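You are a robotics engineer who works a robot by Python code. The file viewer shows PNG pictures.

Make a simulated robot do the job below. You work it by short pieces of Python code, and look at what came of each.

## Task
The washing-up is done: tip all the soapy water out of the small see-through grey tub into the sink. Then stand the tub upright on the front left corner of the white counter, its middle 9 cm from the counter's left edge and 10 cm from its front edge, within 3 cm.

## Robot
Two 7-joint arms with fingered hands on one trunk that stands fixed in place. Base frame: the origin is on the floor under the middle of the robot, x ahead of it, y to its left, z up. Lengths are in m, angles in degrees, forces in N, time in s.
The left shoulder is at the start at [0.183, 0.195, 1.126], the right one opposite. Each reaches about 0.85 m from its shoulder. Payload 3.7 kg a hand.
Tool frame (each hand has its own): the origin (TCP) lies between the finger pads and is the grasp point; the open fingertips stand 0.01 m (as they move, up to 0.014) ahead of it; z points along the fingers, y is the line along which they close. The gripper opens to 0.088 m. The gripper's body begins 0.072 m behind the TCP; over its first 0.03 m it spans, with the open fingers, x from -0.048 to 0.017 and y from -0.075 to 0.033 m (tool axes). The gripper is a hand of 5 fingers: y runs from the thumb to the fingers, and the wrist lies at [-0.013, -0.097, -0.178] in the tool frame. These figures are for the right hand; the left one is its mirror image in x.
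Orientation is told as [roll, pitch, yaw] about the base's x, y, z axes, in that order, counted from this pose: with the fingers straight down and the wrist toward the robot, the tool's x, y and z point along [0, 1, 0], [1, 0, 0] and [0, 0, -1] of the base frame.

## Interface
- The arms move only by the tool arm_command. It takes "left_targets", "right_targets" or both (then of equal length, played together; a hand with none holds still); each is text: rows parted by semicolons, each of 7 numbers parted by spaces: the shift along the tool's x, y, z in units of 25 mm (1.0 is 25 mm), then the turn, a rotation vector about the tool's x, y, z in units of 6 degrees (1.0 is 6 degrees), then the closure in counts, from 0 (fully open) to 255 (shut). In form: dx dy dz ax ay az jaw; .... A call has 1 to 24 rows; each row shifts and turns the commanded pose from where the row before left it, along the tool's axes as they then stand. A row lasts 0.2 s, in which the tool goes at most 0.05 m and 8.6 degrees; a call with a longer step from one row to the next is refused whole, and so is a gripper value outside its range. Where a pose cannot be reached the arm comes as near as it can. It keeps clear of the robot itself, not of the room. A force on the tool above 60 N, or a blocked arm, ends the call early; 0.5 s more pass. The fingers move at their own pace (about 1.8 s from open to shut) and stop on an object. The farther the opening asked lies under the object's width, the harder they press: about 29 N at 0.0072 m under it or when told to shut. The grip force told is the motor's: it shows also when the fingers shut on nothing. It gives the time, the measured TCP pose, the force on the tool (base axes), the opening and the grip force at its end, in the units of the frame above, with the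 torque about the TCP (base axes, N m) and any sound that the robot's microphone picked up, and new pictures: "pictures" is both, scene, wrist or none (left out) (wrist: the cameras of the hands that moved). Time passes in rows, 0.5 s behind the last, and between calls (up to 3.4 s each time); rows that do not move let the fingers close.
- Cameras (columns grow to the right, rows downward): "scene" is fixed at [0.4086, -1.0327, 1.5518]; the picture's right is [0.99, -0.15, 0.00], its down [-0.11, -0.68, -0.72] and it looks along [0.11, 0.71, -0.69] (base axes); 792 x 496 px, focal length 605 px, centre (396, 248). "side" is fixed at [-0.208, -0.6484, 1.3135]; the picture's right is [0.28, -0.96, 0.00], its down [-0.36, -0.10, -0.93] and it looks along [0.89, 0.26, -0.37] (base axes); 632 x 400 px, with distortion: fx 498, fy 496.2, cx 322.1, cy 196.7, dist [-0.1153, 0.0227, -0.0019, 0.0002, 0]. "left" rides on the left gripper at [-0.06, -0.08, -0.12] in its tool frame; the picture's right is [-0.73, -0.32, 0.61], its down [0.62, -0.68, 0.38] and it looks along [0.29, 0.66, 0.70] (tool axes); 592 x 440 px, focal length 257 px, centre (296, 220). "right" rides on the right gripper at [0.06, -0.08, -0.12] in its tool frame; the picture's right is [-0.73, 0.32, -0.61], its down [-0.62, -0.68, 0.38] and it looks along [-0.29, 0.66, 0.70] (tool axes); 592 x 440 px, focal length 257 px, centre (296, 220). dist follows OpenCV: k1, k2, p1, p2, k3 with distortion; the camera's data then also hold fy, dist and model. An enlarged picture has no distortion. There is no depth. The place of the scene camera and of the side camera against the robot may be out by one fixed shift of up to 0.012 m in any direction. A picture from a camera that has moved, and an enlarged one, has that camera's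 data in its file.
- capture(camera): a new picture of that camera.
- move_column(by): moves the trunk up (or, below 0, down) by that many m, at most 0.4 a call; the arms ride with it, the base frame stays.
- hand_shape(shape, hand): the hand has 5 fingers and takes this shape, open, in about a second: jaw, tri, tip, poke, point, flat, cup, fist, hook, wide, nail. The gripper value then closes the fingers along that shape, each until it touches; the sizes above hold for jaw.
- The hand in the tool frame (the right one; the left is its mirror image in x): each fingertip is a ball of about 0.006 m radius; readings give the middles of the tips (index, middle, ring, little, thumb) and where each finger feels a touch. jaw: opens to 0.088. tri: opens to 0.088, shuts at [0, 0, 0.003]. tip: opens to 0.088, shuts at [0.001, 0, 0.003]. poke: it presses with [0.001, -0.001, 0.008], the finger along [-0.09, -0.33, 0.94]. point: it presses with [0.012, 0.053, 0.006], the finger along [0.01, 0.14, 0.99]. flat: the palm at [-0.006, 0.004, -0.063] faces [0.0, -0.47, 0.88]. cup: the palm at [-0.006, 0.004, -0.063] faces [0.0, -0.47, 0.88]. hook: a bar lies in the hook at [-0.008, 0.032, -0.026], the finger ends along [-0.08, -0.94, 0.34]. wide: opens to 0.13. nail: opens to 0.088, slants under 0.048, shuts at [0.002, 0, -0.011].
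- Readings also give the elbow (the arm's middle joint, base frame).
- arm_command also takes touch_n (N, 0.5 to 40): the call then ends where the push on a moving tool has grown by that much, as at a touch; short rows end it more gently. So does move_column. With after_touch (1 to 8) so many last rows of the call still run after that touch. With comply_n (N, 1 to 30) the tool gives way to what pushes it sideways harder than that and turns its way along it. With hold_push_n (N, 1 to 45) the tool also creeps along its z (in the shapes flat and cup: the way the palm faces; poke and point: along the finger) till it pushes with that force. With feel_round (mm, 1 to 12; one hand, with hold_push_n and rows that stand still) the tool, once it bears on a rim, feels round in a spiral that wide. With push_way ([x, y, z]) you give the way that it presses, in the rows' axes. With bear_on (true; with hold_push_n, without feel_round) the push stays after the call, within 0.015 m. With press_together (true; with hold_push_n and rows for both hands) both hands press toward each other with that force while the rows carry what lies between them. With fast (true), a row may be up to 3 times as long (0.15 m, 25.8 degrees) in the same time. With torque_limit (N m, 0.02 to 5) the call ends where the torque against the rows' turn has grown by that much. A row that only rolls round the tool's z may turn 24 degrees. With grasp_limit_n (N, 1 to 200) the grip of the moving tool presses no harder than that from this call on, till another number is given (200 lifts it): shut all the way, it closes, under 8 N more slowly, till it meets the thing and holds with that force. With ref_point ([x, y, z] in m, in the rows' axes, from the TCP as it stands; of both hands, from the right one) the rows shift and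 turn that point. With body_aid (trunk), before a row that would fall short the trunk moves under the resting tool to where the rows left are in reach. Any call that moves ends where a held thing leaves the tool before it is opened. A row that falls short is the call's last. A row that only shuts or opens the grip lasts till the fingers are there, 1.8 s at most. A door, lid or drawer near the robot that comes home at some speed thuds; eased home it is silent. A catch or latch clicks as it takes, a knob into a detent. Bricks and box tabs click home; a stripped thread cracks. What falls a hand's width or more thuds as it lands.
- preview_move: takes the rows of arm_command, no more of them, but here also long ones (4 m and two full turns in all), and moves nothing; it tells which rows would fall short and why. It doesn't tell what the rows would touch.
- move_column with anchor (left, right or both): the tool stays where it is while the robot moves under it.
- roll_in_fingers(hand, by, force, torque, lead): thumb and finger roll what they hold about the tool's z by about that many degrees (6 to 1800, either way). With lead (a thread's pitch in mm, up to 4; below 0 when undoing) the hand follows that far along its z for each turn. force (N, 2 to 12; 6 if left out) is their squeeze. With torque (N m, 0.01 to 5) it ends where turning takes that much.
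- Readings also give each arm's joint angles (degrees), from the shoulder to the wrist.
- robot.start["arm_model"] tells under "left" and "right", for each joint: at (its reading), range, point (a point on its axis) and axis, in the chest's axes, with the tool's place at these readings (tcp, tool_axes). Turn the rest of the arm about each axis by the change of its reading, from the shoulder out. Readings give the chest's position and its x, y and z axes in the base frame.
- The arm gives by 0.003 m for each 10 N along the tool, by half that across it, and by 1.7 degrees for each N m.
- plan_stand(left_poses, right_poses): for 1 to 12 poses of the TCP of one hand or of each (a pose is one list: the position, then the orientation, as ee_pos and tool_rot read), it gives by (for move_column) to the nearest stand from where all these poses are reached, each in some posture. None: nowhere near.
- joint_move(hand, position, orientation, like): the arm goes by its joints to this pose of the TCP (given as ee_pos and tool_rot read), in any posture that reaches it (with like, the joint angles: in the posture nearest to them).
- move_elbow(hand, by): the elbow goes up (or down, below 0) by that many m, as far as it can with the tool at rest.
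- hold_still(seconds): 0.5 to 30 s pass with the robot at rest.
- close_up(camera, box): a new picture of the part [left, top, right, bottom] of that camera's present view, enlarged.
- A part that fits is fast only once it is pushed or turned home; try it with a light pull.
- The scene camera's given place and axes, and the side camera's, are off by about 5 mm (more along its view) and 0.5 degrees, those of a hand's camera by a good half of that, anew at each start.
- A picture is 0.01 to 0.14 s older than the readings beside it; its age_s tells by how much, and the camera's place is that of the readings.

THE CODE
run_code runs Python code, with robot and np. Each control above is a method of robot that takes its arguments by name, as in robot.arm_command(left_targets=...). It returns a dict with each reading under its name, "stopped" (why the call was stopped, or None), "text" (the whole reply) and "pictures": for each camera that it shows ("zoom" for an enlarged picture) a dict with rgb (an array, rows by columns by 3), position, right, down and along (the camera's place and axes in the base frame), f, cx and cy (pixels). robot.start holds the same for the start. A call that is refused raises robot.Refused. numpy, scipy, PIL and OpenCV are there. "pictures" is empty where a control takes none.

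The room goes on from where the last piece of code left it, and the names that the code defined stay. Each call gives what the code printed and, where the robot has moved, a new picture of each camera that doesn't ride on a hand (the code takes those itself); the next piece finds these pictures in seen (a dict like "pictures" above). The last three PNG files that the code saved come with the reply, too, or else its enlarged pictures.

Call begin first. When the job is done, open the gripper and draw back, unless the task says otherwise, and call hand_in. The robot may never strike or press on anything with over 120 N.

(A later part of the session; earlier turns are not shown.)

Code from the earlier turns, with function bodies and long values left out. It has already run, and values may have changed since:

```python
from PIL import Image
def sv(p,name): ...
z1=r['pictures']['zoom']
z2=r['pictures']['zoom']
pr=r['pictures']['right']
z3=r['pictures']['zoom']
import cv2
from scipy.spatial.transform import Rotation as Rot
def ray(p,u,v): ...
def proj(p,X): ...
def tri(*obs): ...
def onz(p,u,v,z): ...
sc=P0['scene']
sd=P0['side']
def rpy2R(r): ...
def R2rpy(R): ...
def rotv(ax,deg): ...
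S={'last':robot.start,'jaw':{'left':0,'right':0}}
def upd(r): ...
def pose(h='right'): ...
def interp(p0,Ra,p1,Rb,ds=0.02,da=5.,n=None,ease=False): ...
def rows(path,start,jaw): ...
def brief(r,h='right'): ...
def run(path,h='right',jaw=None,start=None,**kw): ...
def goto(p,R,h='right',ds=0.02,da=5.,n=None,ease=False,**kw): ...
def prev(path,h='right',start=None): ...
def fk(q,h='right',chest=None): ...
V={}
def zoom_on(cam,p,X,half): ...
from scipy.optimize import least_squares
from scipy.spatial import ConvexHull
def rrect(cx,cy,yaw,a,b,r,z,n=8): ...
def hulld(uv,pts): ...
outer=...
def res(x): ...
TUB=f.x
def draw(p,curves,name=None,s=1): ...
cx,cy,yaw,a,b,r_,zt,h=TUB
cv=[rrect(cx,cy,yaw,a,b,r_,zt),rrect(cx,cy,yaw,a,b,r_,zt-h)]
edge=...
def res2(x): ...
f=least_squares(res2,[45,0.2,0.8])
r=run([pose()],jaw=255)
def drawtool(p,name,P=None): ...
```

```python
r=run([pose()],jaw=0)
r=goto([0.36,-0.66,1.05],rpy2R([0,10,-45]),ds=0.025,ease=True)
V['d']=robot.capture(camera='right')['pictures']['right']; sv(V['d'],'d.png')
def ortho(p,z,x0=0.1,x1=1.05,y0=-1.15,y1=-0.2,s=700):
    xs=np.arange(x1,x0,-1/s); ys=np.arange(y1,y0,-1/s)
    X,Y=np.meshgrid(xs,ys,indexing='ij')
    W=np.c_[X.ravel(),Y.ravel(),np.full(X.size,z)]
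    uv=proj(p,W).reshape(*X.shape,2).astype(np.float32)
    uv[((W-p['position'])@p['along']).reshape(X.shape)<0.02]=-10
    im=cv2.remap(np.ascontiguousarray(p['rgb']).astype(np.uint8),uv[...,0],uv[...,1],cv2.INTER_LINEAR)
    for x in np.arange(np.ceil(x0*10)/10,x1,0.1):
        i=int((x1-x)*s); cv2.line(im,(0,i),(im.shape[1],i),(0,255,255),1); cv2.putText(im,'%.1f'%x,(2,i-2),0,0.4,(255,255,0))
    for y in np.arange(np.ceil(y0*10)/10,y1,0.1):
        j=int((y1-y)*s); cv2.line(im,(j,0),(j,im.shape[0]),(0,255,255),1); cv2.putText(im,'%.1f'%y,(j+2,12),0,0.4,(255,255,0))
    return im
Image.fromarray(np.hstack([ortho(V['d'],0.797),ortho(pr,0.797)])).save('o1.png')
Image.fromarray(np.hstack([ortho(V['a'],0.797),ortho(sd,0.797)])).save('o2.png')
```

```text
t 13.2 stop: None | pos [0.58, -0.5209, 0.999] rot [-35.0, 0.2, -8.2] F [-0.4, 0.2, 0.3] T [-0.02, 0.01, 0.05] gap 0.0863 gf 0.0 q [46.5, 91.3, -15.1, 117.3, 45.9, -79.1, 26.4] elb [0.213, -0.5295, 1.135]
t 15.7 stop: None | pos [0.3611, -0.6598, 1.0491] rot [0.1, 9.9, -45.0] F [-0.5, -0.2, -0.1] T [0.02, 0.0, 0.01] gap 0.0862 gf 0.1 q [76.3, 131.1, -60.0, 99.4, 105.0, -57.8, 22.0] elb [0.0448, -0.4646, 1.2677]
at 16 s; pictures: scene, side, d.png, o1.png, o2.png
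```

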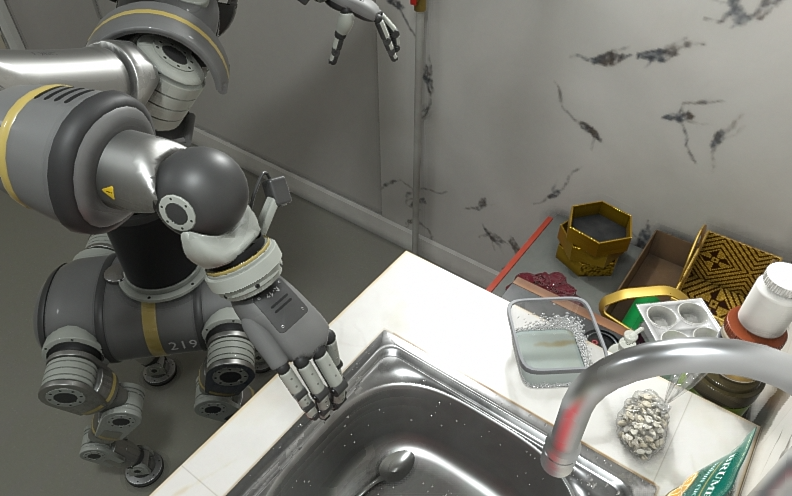

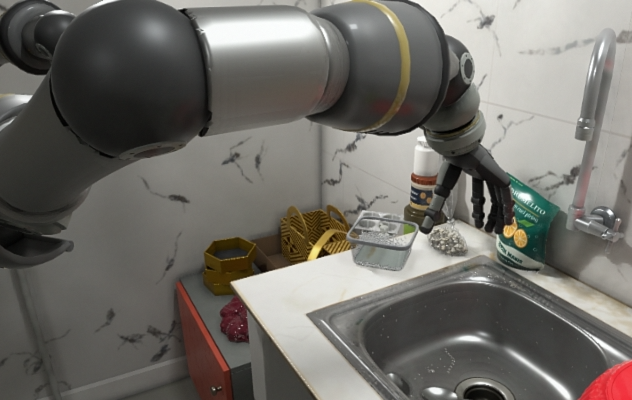

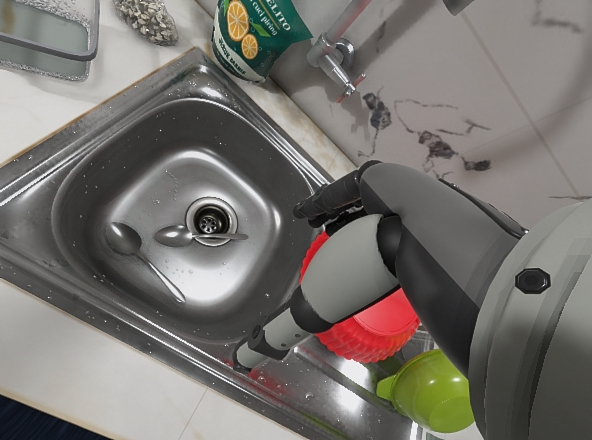

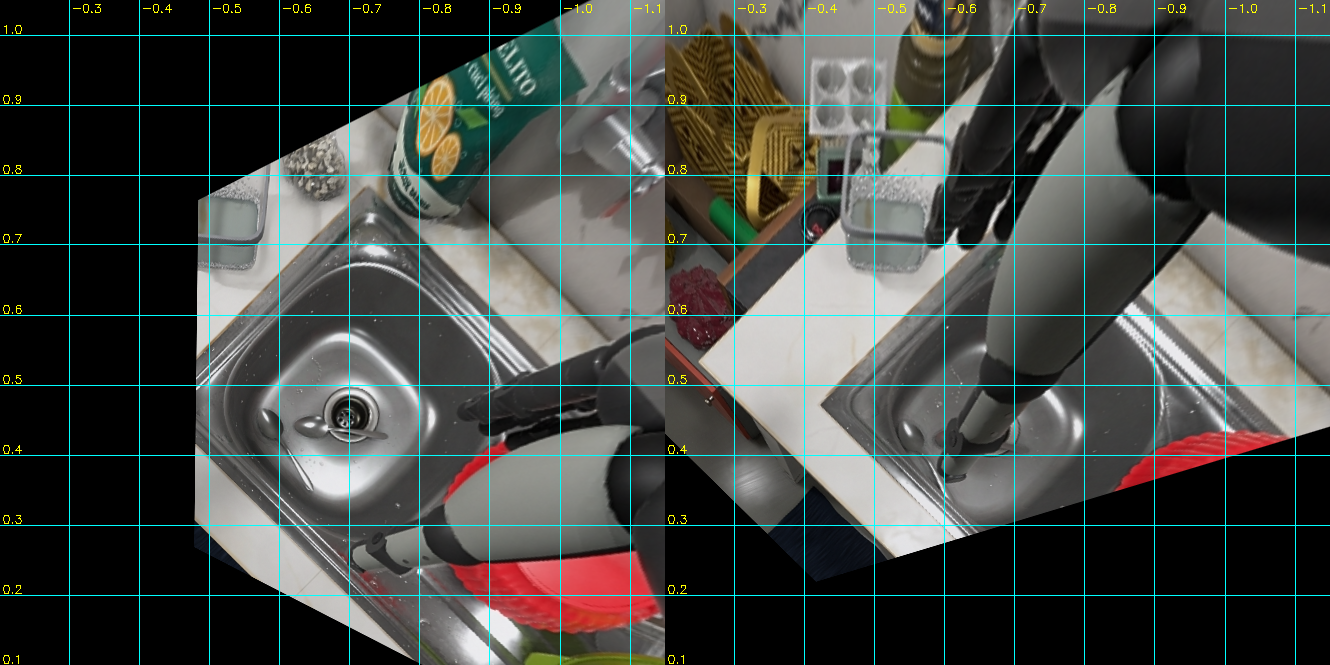

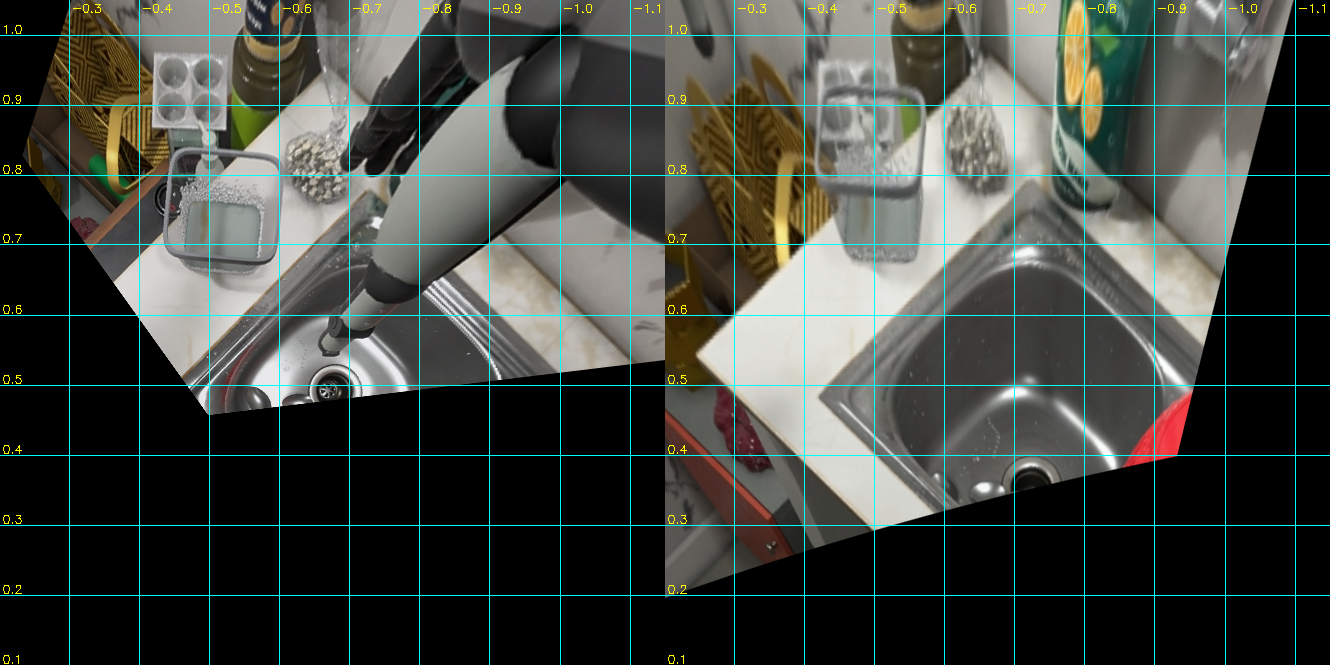

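```python
Rz=lambda d: rotv([0,0,1],d)
tub0=(np.array([0.707,-0.517,0.863]),Rz(-5))
G=(np.array([-0.056,0.005,-0.020]),rpy2R([0,-8,0]))
def toolof(T): return (T[0]+T[1]@G[0],T[1]@G[1])
LIP=np.array([0.054,-0.056,0.])
def pourT(lip,az,th):
    R=Rz(az)@rotv([0,1,0],th)@Rz(45)
    return (np.array(lip)-R@LIP,R)
g=toolof(tub0); print(g[0],R2rpy(g[1]))
up=lambda P,dz:(P[0]+np.array([0,0,dz]),P[1])
seq=[(0.88,-105,0),(0.87,-120,20),(0.85,-135,40),(0.82,-145,60),(0.80,-150,80),(0.80,-155,100),(0.80,-160,120),(0.80,-160,135)]
path=[up(g,0.12),g,up(g,0.05)]+[toolof(pourT([0.52,-0.71,z],az,th)) for z,az,th in seq]
for p,R in path: print(p,R2rpy(R),'wrist',p+R@np.array([-0.013,-0.097,-0.178]),'axis',R@np.array([0,.6,.8]))
r=prev(path)
print(r.keys())
```

```text
[ 0.6516 -0.5071  0.843 ] [ 0. -8. -5.]
[ 0.6516 -0.5071  0.963 ] [ 0. -8. -5.] wrist [ 0.5301 -0.5096  1.1258] axis [ 0.7028 -0.0615 -0.7087]
[ 0.6516 -0.5071  0.843 ] [ 0. -8. -5.] wrist [ 0.5301 -0.5096  1.0058] axis [ 0.7028 -0.0615 -0.7087]
[ 0.6516 -0.5071  0.893 ] [ 0. -8. -5.] wrist [ 0.5301 -0.5096  1.0558] axis [ 0.7028 -0.0615 -0.7087]
[ 0.5178 -0.5842  0.86  ] [ -0.  -8. -60.] wrist [ 0.4462 -0.4861  1.0228] axis [ 0.3527 -0.611  -0.7087]
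[ 0.5502 -0.5884  0.8926] [ 14.0806   6.241  -75.2189] wrist [ 0.4763 -0.5272  1.0716] axis [ 0.3188 -0.4455 -0.8366]
[ 0.5701 -0.6109  0.9124] [ 28.9446  20.0892 -86.7904] wrist [ 0.4705 -0.5767  1.0861] axis [ 0.4047 -0.3008 -0.8636]
[ 0.5638 -0.637   0.9147] [ 46.5374  32.4679 -88.9061] wrist [ 0.4253 -0.6185  1.0621] axis [ 0.5846 -0.1997 -0.7864]
[ 0.5379 -0.6596  0.9156] [ 68.8879  41.7146 -80.2734] wrist [ 0.3632 -0.6512  1.019 ] axis [ 0.7788 -0.1264 -0.6144]
[ 0.5042 -0.6791  0.9226] [ 96.1507  45.5412 -66.2653] wrist [ 0.3069 -0.6667  0.9694] axis [ 0.9219 -0.1205 -0.3682]
[ 0.4676 -0.6922  0.9147] [123.7975  42.5318 -51.8471] wrist [ 0.267  -0.6645  0.8994] axis [ 0.9818 -0.1735 -0.0777]
[ 0.4411 -0.7018  0.8996] [141.591   36.4089 -40.4656] wrist [ 0.2499 -0.6707  0.8385] axis [ 0.973  -0.1767  0.1484]
every row is in reach
right fingertips at the last pose, as now bent (base frame): [[0.47, -0.729, 0.878], [0.476, -0.719, 0.868], [0.477, -0.708, 0.859], [0.466, -0.699, 0.844], [0.411, -0.675, 0.931]]
dict_keys(['stopped', 'text', 'every row is in reach', 'right fingertips at the last pose, as now bent (base frame)', 'pictures'])
at 16 s; pictures: scene, side
```

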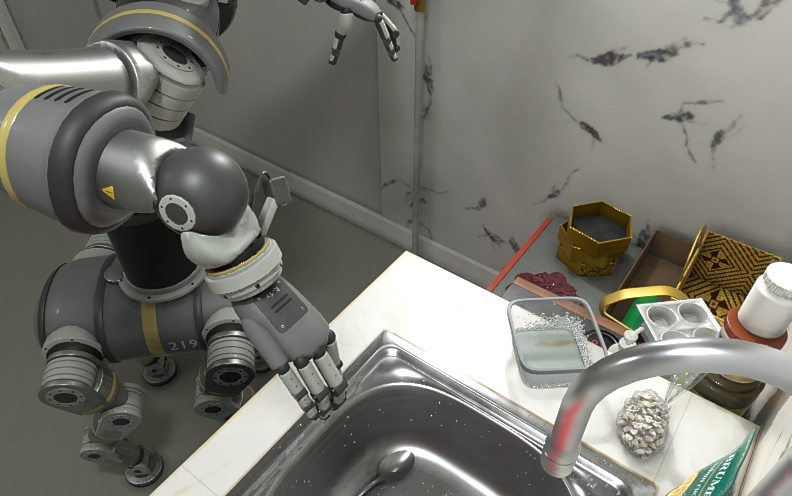

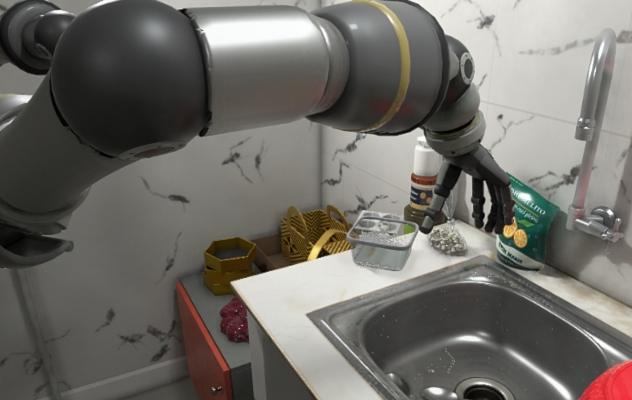

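```python
r=goto([0.52,-0.54,1.02],g[1],ds=0.025,ease=True,jaw=110)
r=goto(*up(g,0.07),ds=0.015,ease=True); print(r['right_fingertips'])
prev([(np.array([0.56,-0.06,1.06]),rpy2R([0,0,-50]))],'left')
r=goto([0.56,-0.06,1.06],rpy2R([0,0,-50]),h='left',ease=True)
V['e']=robot.capture(camera='right')['pictures']['right']
V['l2']=robot.capture(camera='left')['pictures']['left']
V['l2z']=zoom_on('left',V['l2'],[0.68,-0.515,0.87],55)
cv=[rrect(cx,cy,yaw,a,b,r_,zt)]
draw(V['e'],cv,'e.png',2); sv(V['l2'],'l2.png'); draw(V['l2z'],cv,'l2z.png')
None
```

```text
t 17.9 stop: None | pos [0.5184, -0.539, 1.0211] rot [-0.1, -8.1, -5.0] F [0.1, -0.6, -1.0] T [-0.01, -0.04, -0.01] gap 0.0496 gf 0.0 q [82.7, 116.0, -59.0, 111.5, 98.8, -39.2, 6.0] elb [0.0924, -0.5068, 1.2058]
t 20.7 stop: None | pos [0.6525, -0.5062, 0.9147] rot [-0.1, -8.1, -5.0] F [-0.6, 0.1, -0.8] T [0.0, -0.02, -0.01] gap 0.0496 gf 0.1 q [74.3, 87.5, -53.9, 97.0, 72.0, -40.5, 21.9] elb [0.2266, -0.5224, 1.1101]
[[0.0054, 0.0309, 0.0044], [-0.0087, 0.0323, 0.0027], [-0.0235, 0.0319, 0.0006], [-0.0361, 0.0334, -0.0094], [0.0004, -0.0315, 0.0019]]
every row is in reach
left fingertips at the last pose, as now bent (base frame): [[0.587, -0.1, 1.058], [0.599, -0.092, 1.057], [0.609, -0.083, 1.06], [0.618, -0.073, 1.076], [0.527, -0.021, 1.059]]
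t 23.2 stop: None | pos [0.5603, -0.0595, 1.0601] rot [0.2, 0.0, -50.0] F [1.2, 0.4, 0.5] T [-0.01, -0.02, -0.04] gap 0.0874 gf 0.0 q [125.9, 27.9, -79.0, 117.6, -100.6, 72.0, -136.6] elb [0.4846, 0.3235, 1.1797]
at 23 s; pictures: scene, side, e.png, l2.png, l2z.png
```

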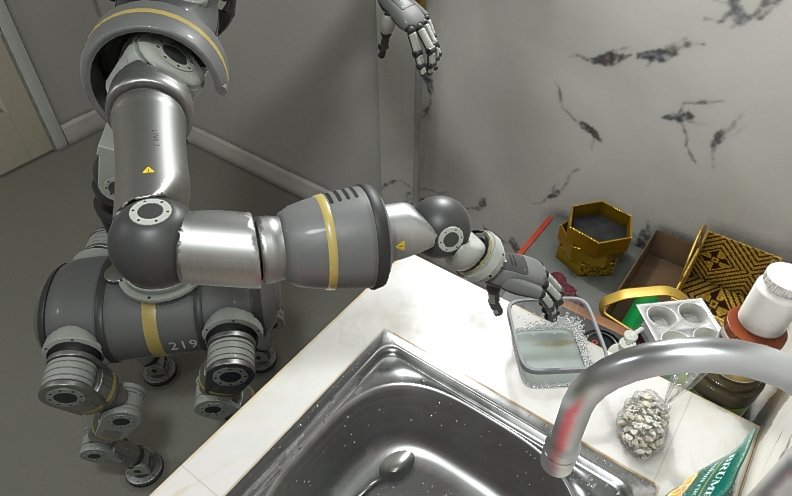

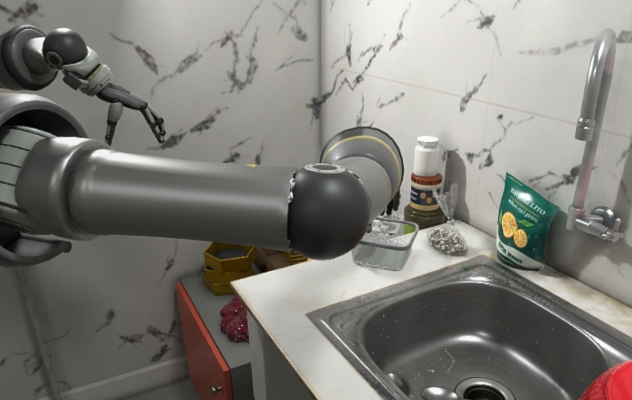

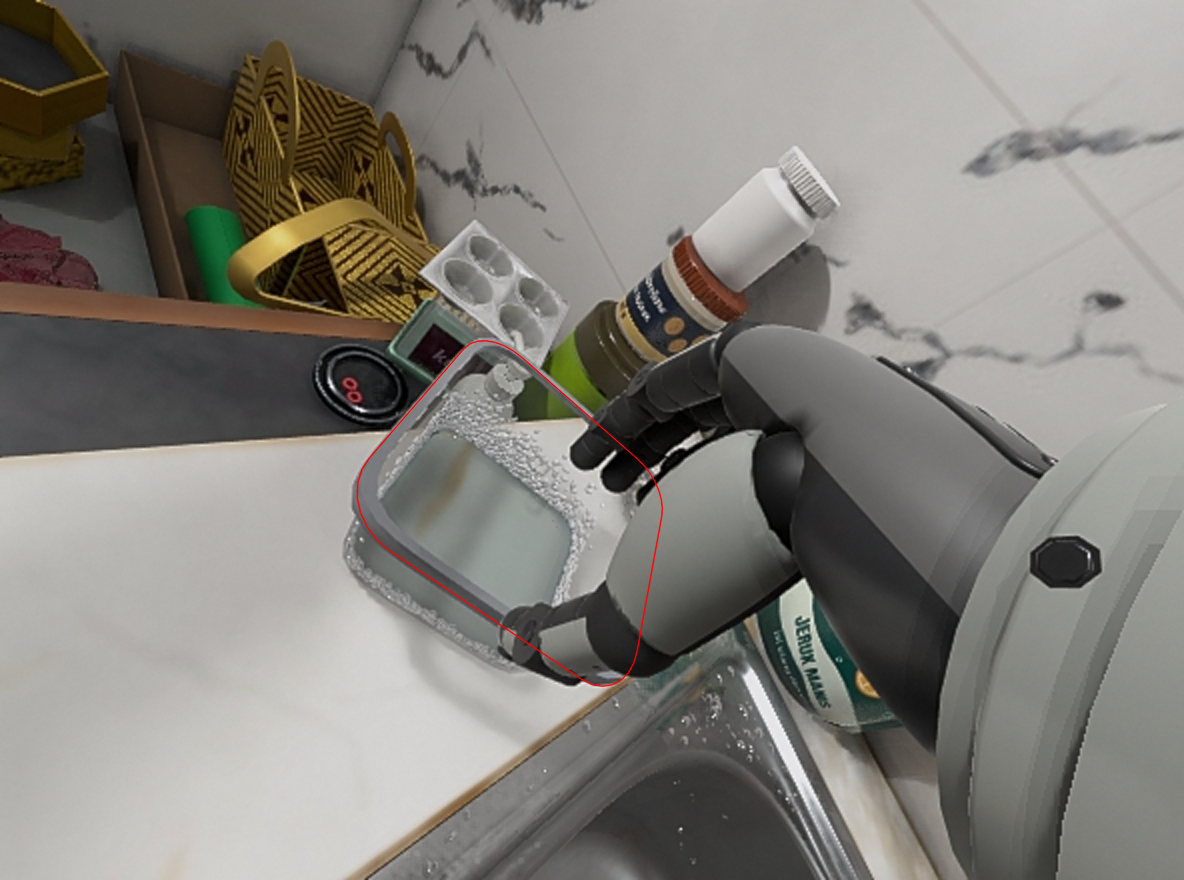

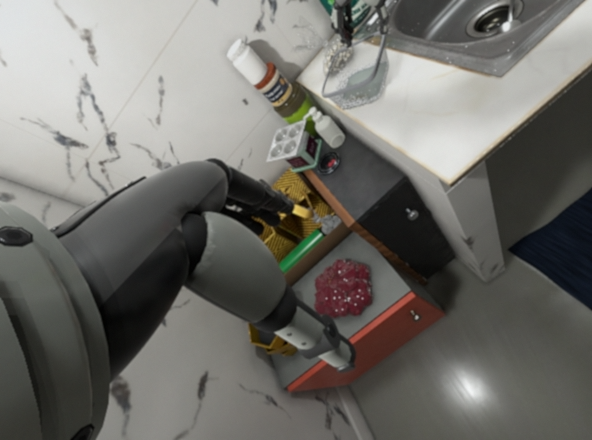

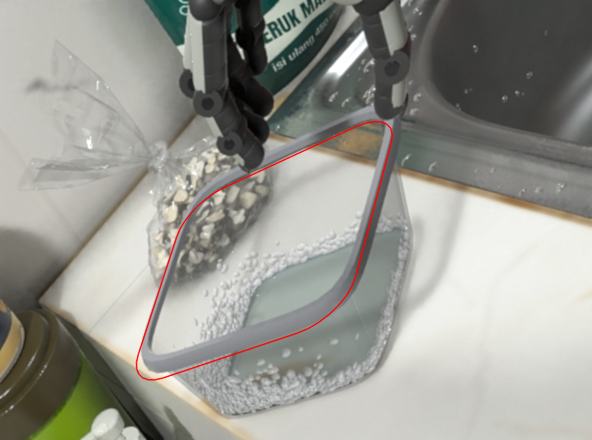

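```python
r=robot.hold_still(seconds=1.5); upd(r); brief(r); F0=np.array(r['right_contact_force']);T0=np.array(r['right_ft_torque'])
r=goto(*g,ds=0.005,touch_n=3); print(r['text'])
def tips(h='right'):
    p,R=pose(h); return p+np.array(S['last'][h+'_fingertips'])@R.T
def circ(c,p,rad=0.006):
    t=np.linspace(0,2*np.pi,16)[:,None]; return c+rad*(np.cos(t)*p['right']+np.sin(t)*p['down'])
V['l3z']=zoom_on('left',V['l2'],[0.68,-0.515,0.85],45)
draw(V['l3z'],cv+[circ(c,V['l3z']) for c in tips()],'l3z.png',2)
V['f']=robot.capture(camera='right')['pictures']['right']
draw(V['f'],cv+[circ(c,V['f']) for c in tips()],'f.png',2)
s_=zoom_on('scene',sc,[0.70,-0.515,0.86],60); sv(s_,'s.png')
```

```text
t 24.7 stop: None | pos [0.6523, -0.5064, 0.9146] rot [-0.1, -8.1, -5.0] F [-1.1, 0.4, -0.5] T [0.02, 0.0, 0.02] gap 0.0496 gf 0.1 q [74.1, 87.3, -54.0, 96.8, 71.9, -40.4, 21.9] elb [0.2266, -0.5224, 1.1101]
t 28.1 stop: None | pos [0.6514, -0.5078, 0.84] rot [0.0, -7.5, -5.0] F [-1.0, 0.0, 0.1] T [-0.01, -0.01, 0.0] gap 0.0496 gf 0.2 q [67.9, 83.9, -57.3, 93.0, 66.2, -31.7, 25.2] elb [0.2357, -0.5205, 1.09]
time: 28.1
left_ee_pos: [0.5601, -0.0594, 1.0601]
left_tool_rot: [0.2, 0.0, -49.9]
left_contact_force: [-0.1, -0.3, 0.1]
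left_ft_torque: [0.01, -0.03, -0.03]
left_finger_gap: 0.0874
left_grasp_force: 0.2
left_shape: jaw
left_fingertips: [[-0.0049, 0.0492, 0.0023], [0.009, 0.0502, 0.0032], [0.0226, 0.05, -0.0001], [0.0363, 0.0483, -0.0156], [0.0001, -0.0502, 0.0014]]
left_joint angles: [125.9, 27.9, -79.0, 117.6, -100.6, 72.1, -136.4]
left_elbow: [0.4846, 0.3235, 1.1797]
right_ee_pos: [0.6514, -0.5078, 0.84]
right_tool_rot: [0.0, -7.5, -5.0]
right_contact_force: [-1.0, 0.0, 0.1]
right_ft_torque: [-0.01, -0.01, 0.0]
right_finger_gap: 0.0496
right_grasp_force: 0.2
right_shape: jaw
right_fingertips: [[0.0054, 0.0309, 0.0044], [-0.0087, 0.0323, 0.0027], [-0.0235, 0.0319, 0.0006], [-0.0361, 0.0334, -0.0094], [0.0004, -0.0315, 0.0019]]
right_joint angles: [67.9, 83.9, -57.3, 93.0, 66.2, -31.7, 25.2]
right_elbow: [0.2357, -0.5205, 1.09]
right joints allow a turn about the tool's z of: [180.0, 0.0]
trunk travel left (down, up): [-0.15, 0.265]
chest position: [0.1654, 0.0003, 1.1346]
chest axes: [[0.8922, 0.0, -0.4516], [0.0, 1.0, 0.0], [0.4516, 0.0, 0.8922]]
at 28 s; pictures: scene, side, l3z.png, f.png, s.png
```

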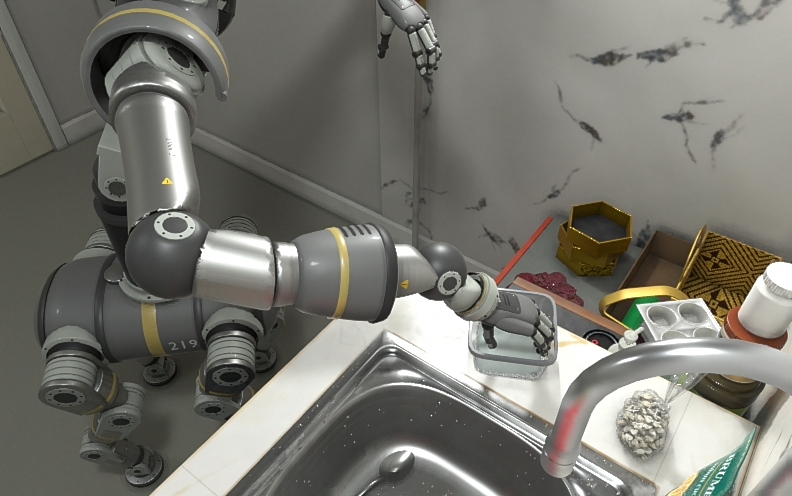

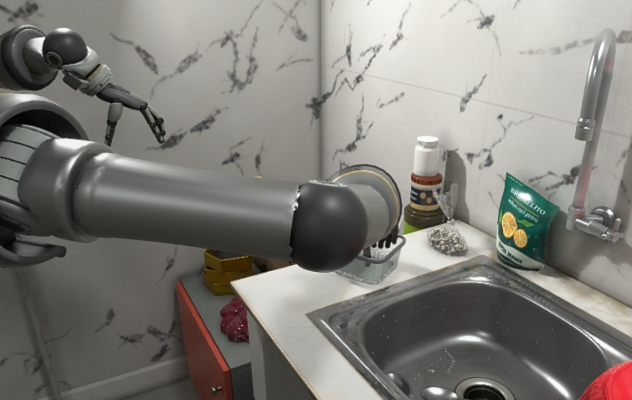

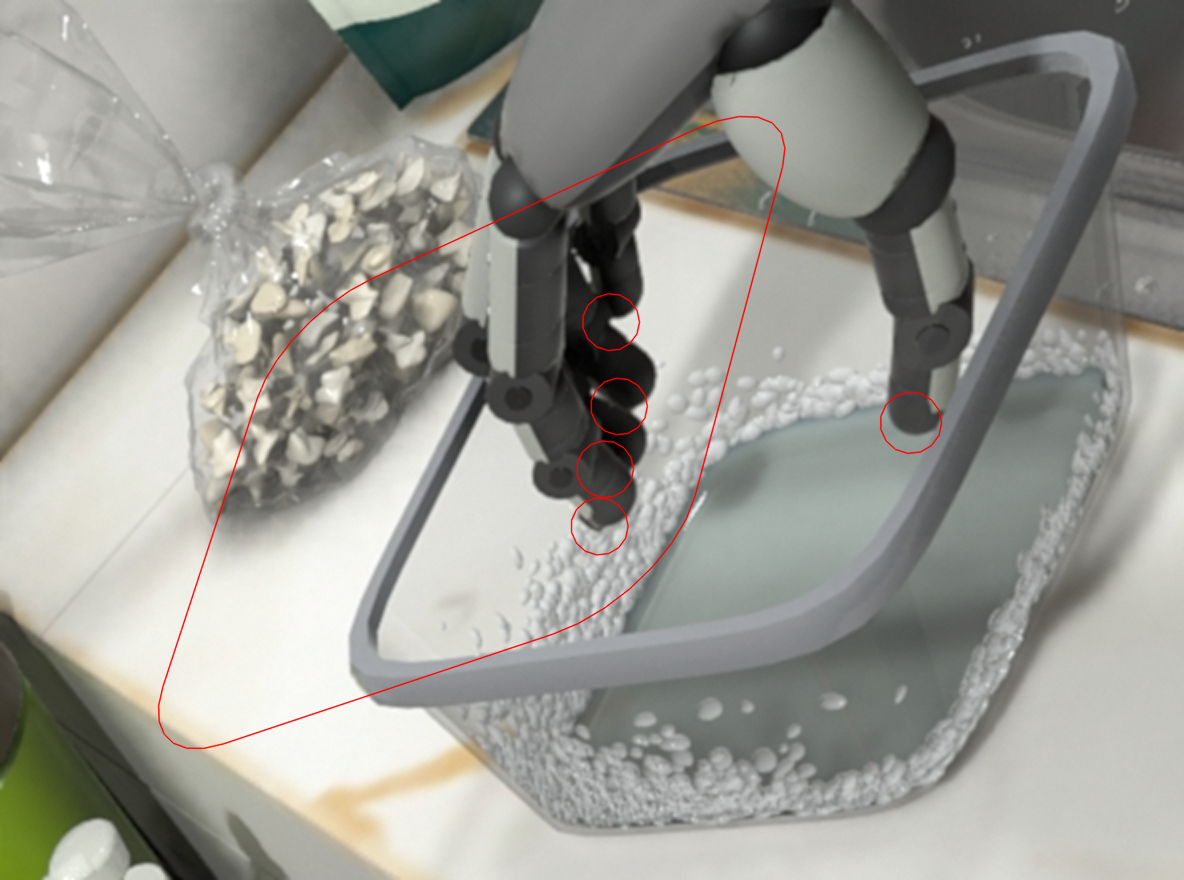

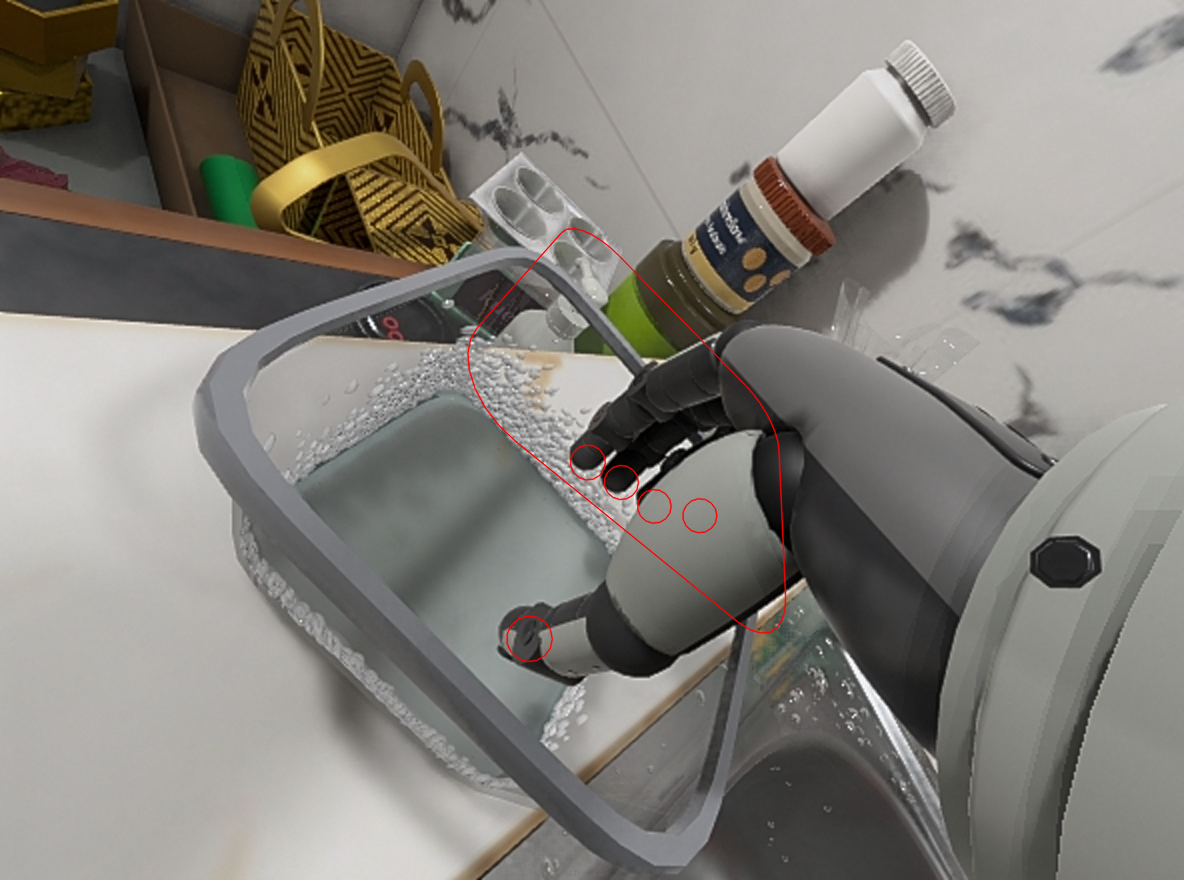

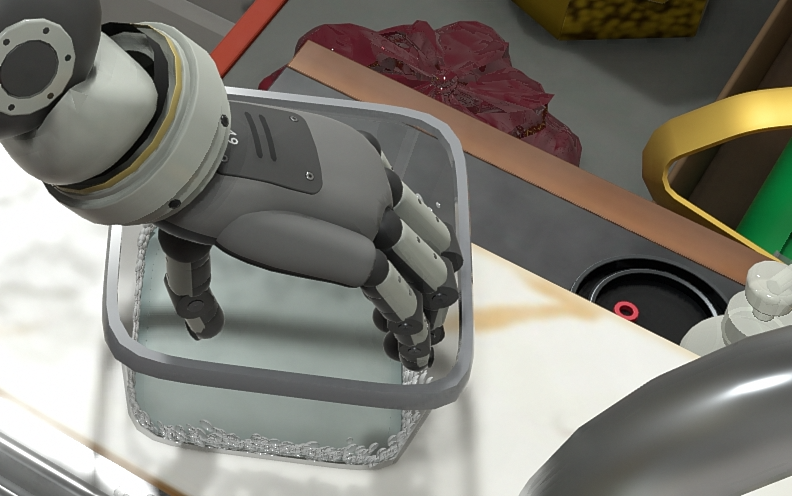

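```python
def ring(T,a=0.0635,b=0.0655,r=0.022,z=0.):
    return T[0]+rrect(0,0,0,a,b,r,z)@T[1].T
def fit_tub(obs,T0,free_tilt=True):
    def mk(x): return (x[:3],Rot.from_rotvec(x[3:]).as_matrix()@T0[1])
    def rs(x):
        T=mk(x);P=np.r_[ring(T),ring(T,z=-0.0063)]
        out=[hulld(proj(p,P),v)/p['f']*np.linalg.norm(T[0]-p['position'])*1000*w for p,v,w in obs]
        if not free_tilt: out.append(x[3:5]*1000)
        return np.concatenate(out)
    f=least_squares(rs,np.r_[T0[0],0,0,0],x_scale=[.01]*3+[.1]*3)
    T=mk(f.x); print('tub',T[0],'rpy',Rot.from_matrix(T[1]).as_euler('xyz',degrees=True),'rms mm',np.std(f.fun)); return T
h2=lambda L:[(u/2,v/2) for u,v in L]
T1=fit_tub([(V['f'],h2([(197,400),(215,358),(260,325),(400,275),(490,248),(535,250),(565,278),(640,355),(752,620),(725,810),(705,850),(675,872),(630,865),(560,825),(400,665),(240,510),(200,450)]),1),
 (V['l3z'],h2([(350,640),(358,680),(385,704),(430,707),(600,685),(780,662),(860,630),(910,575),(1020,345),(1135,110),(1125,55),(1090,32),(1030,37),(920,68),(660,155),(470,385),(372,575)]),0.7)],(np.array([0.66,-0.51,0.865]),Rz(-5)))
draw(V['f'],[ring(T1)],'f.png',2);draw(V['l3z'],[ring(T1)],'l3z.png',2)
None
```

```text
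tub [ 0.6498 -0.4923  0.8686] rpy [  0.8767   1.3678 -16.5859] rms mm 1.9787660551495097
at 28 s; pictures: f.png, l3z.png
```

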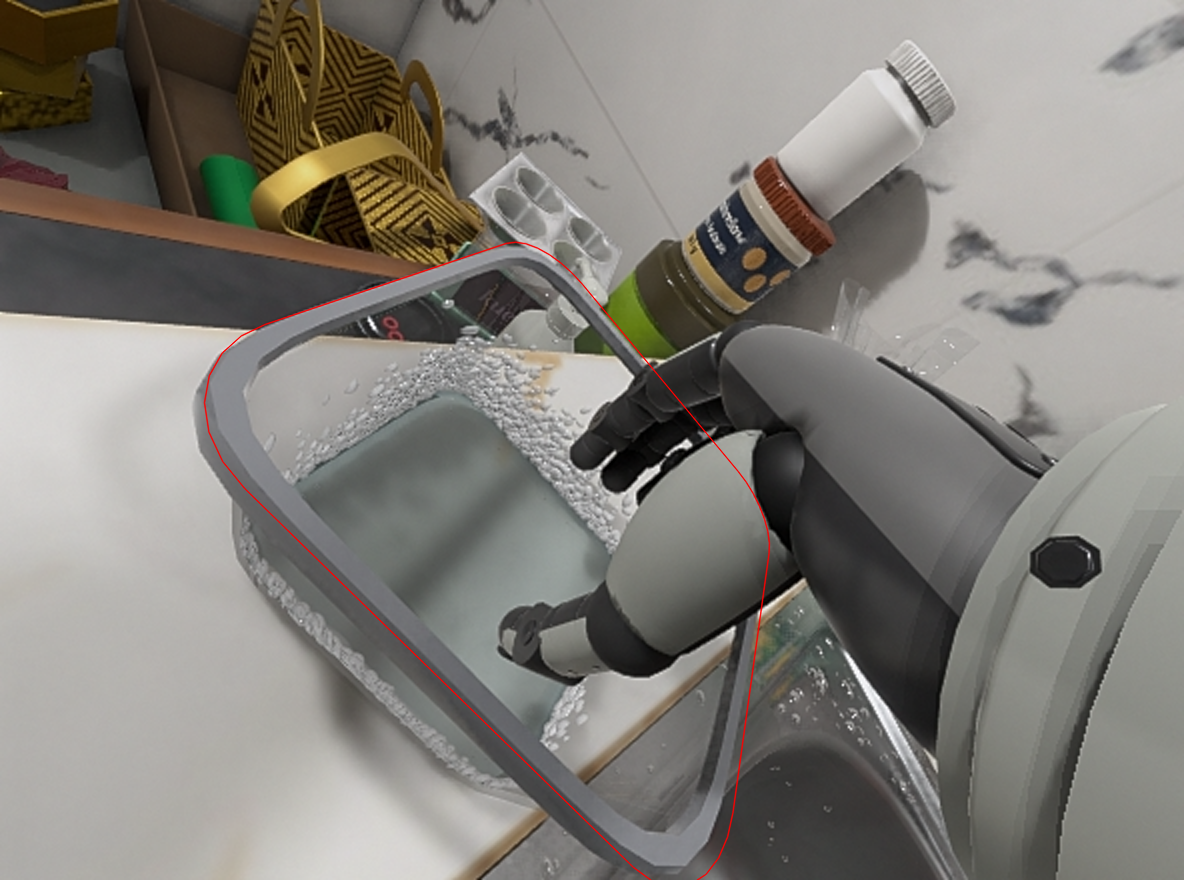

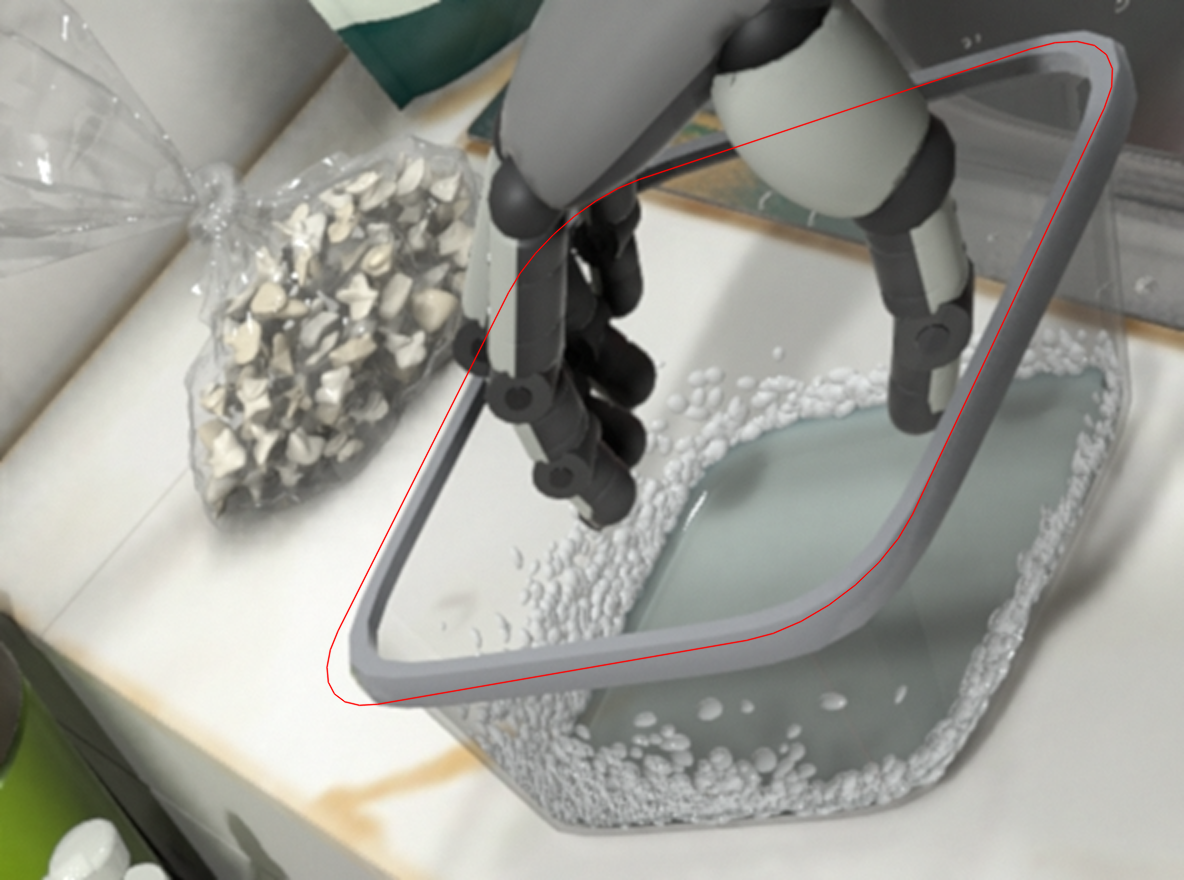

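```python
p,R=pose()
r=goto(p+np.array([-0.003,0,0.075]),R,ds=0.005,touch_n=3)
r=goto([0.585,-0.53,0.96],rpy2R([0,0,-10]),ds=0.012,ease=True)
V['g']=robot.capture(camera='right')['pictures']['right']
V['gz']=zoom_on('right',V['g'],T1[0]-[0,0,0.02],100); draw(V['gz'],[ring(T1)],'gz.png',2)
V['l4z']=zoom_on('left',V['l2'],[0.65,-0.49,0.84],50); draw(V['l4z'],[ring(T1)],'l4z.png',2)
s_=zoom_on('scene',sc,[0.68,-0.50,0.83],75); sv(s_,'s.png')
```

```text
t 31.8 stop: None | pos [0.6486, -0.5077, 0.916] rot [-0.1, -7.5, -5.0] F [0.1, 0.0, 0.8] T [-0.03, 0.0, -0.02] gap 0.0496 gf 0.1 q [72.4, 87.9, -51.9, 97.2, 72.8, -41.1, 21.3] elb [0.2218, -0.526, 1.1115]
t 33.6 stop: None | pos [0.5838, -0.5309, 0.9603] rot [0.1, -0.4, -10.0] F [0.0, 0.6, -0.3] T [0.01, -0.02, 0.0] gap 0.0496 gf 0.0 q [77.4, 98.0, -53.4, 102.4, 82.1, -50.7, 20.6] elb [0.1776, -0.5258, 1.1558]
at 34 s; pictures: scene, side, gz.png, l4z.png, s.png
```

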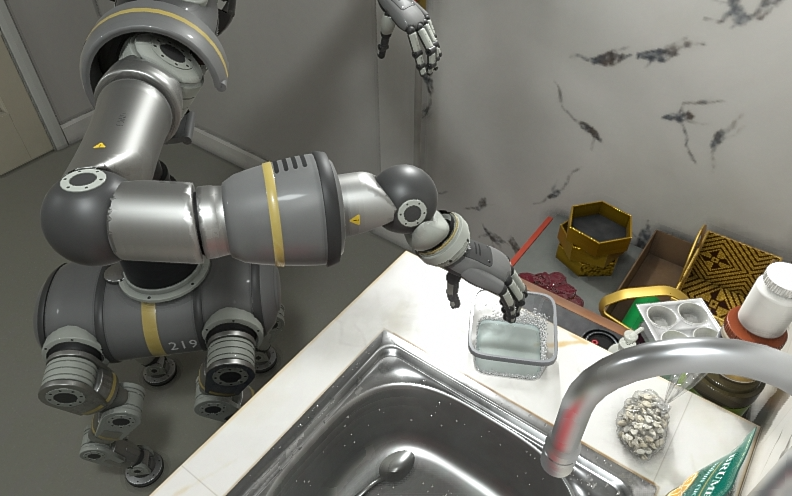

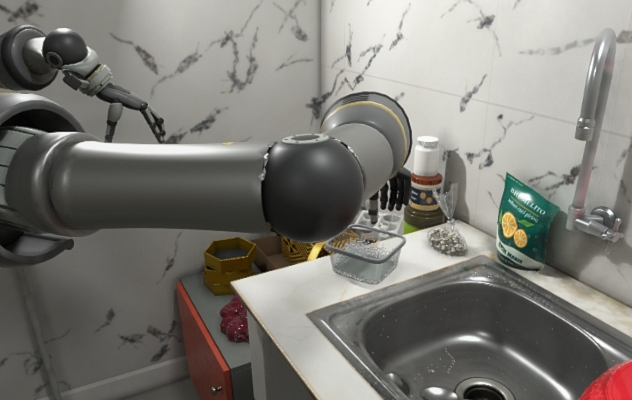

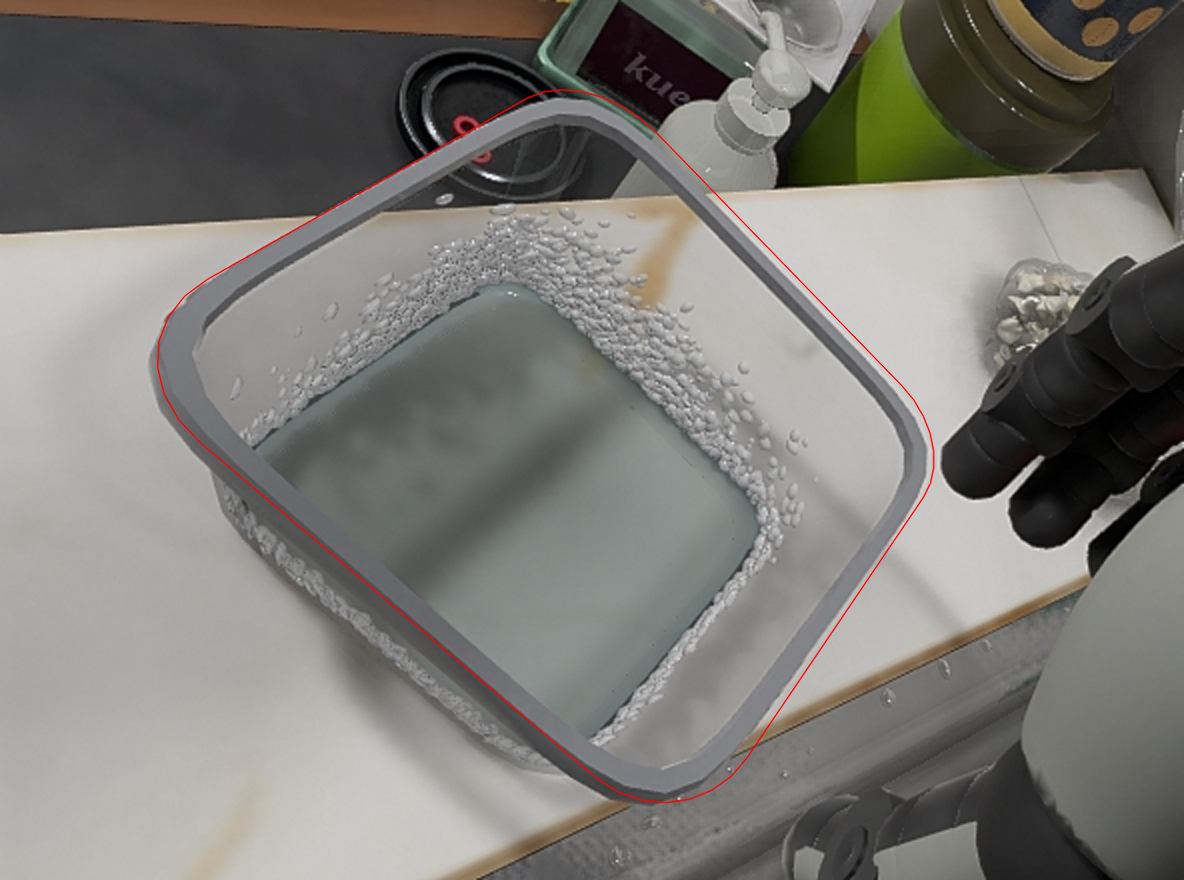

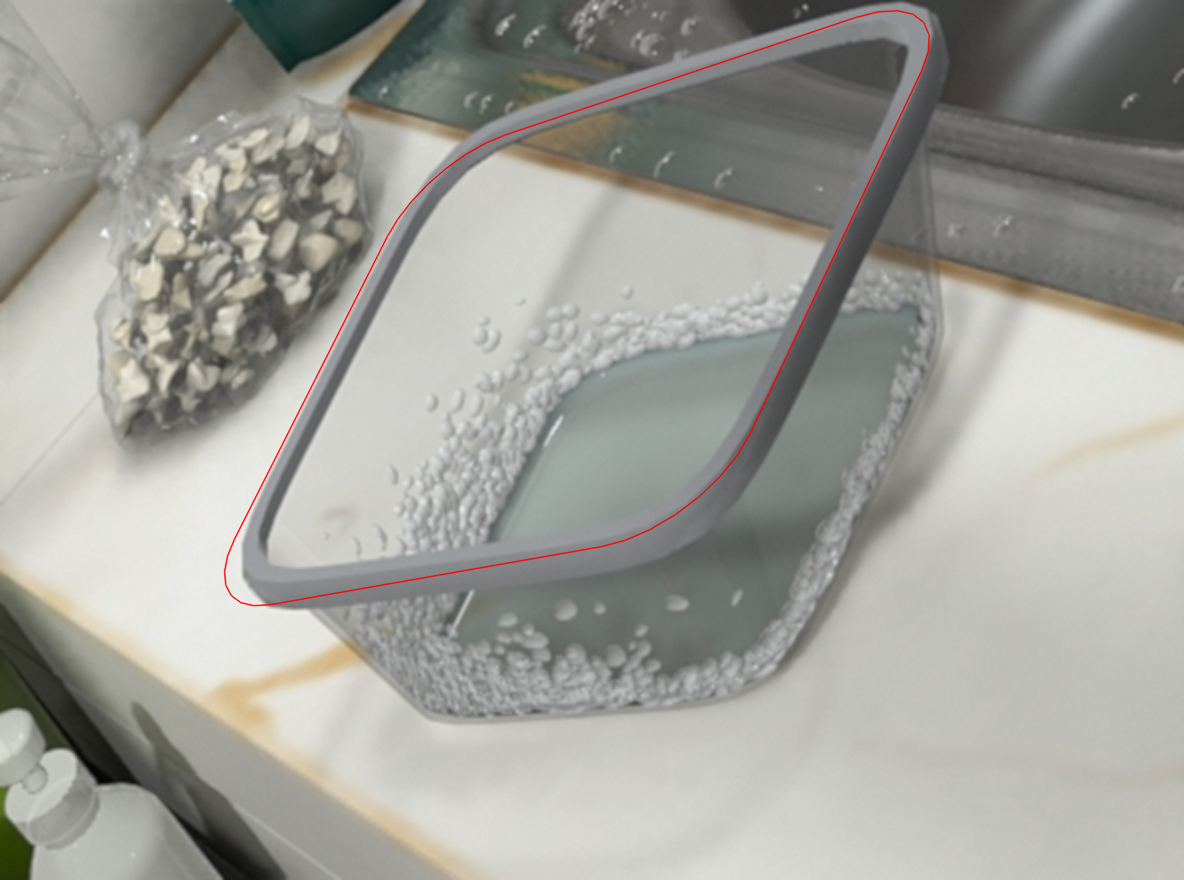

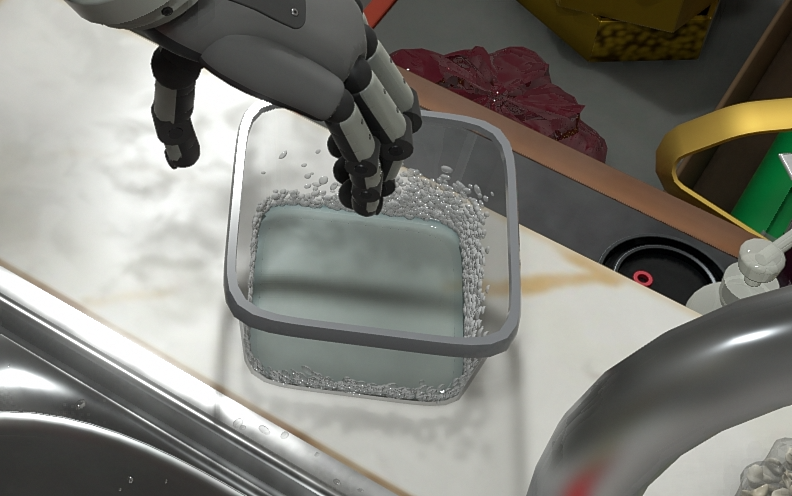

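```python
gzp=h2([(150,362),(160,328),(195,290),(230,268),(400,172),(520,110),(562,98),(605,105),(650,130),(780,262),(900,385),(926,435),(926,475),(905,520),(820,650),(735,762),(705,792),(655,805),(600,788),(555,760),(380,610),(205,465),(165,415)])
fp=h2([(197,400),(215,358),(260,325),(400,275),(490,248),(535,250),(565,278),(640,355),(752,620),(725,810),(705,850),(675,872),(630,865),(560,825),(400,665),(240,510),(200,450)])
l4p=h2([(242,555),(248,590),(280,608),(330,607),(500,588),(650,565),(710,535),(755,480),(850,290),(948,75),(935,18),(900,3),(840,10),(680,60),(505,112),(460,145),(405,215),(320,375)])
def rs(x):
    cx,cy,yaw,a,b,r,zt,h=x[:8]
    P=np.r_[rrect(cx,cy,yaw,a,b,r,zt),rrect(cx,cy,yaw,a,b,r,zt-h)]
    o=[hulld(proj(p,P+off),v)/p['f']*np.linalg.norm(P.mean(0)-p['position'])*1000 for p,v,off in [(V['gz'],gzp,0),(V['f'],fp,0),(V['l4z'],l4p,x[8:11])]]
    return np.r_[np.concatenate(o),(h-0.007)*500,x[8:11]*300]
f=least_squares(rs,[0.65,-0.49,-16,0.06,0.065,0.02,0.865,0.007,0,0,0],x_scale=[.01,.01,5]+[.01]*8); print(f.x,np.std(f.fun)); TUB=f.x
A_,B_,RR=TUB[3:6]
tub0=(np.array([TUB[0],TUB[1],TUB[6]]),Rz(TUB[2]))
def ring(T,z=0.): return T[0]+rrect(0,0,0,A_,B_,RR,z)@T[1].T
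G=(np.array([-(A_-0.007),0.005,-0.020]),rpy2R([0,-8,0]))
g=toolof(tub0); print(g[0],R2rpy(g[1]))
r=goto(*up(g,0.045),ds=0.01,ease=True)
def look(T,half=50):
    V['R']=robot.capture(camera='right')['pictures']['right']
    draw(V['R'],[ring(T)],'R.png',2)
    V['L']=robot.capture(camera='left')['pictures']['left']
    V['Lz']=zoom_on('left',V['L'],T[0]-0.02*T[1][:,2],half)
    draw(V['Lz'],[ring(T)]+[circ(c,V['Lz']) for c in tips()],'Lz.png',2)
look(tub0)
```

```text
[  0.6502  -0.4916 -17.1026   0.0619   0.0659   0.0215   0.8666   0.007   -0.0027  -0.004    0.0013] 0.7948786051746699
[ 0.5992 -0.4707  0.8466] [  0.      -8.     -17.1026]
t 35.9 stop: None | pos [0.5999, -0.4673, 0.8918] rot [0.1, -7.6, -17.4] F [0.8, 0.8, 0.4] T [0.01, 0.01, 0.01] gap 0.0496 gf 0.1 q [72.0, 94.0, -60.1, 114.8, 47.5, -45.0, 60.0] elb [0.1985, -0.5283, 1.1352]
at 36 s; pictures: scene, side, R.png, Lz.png
```

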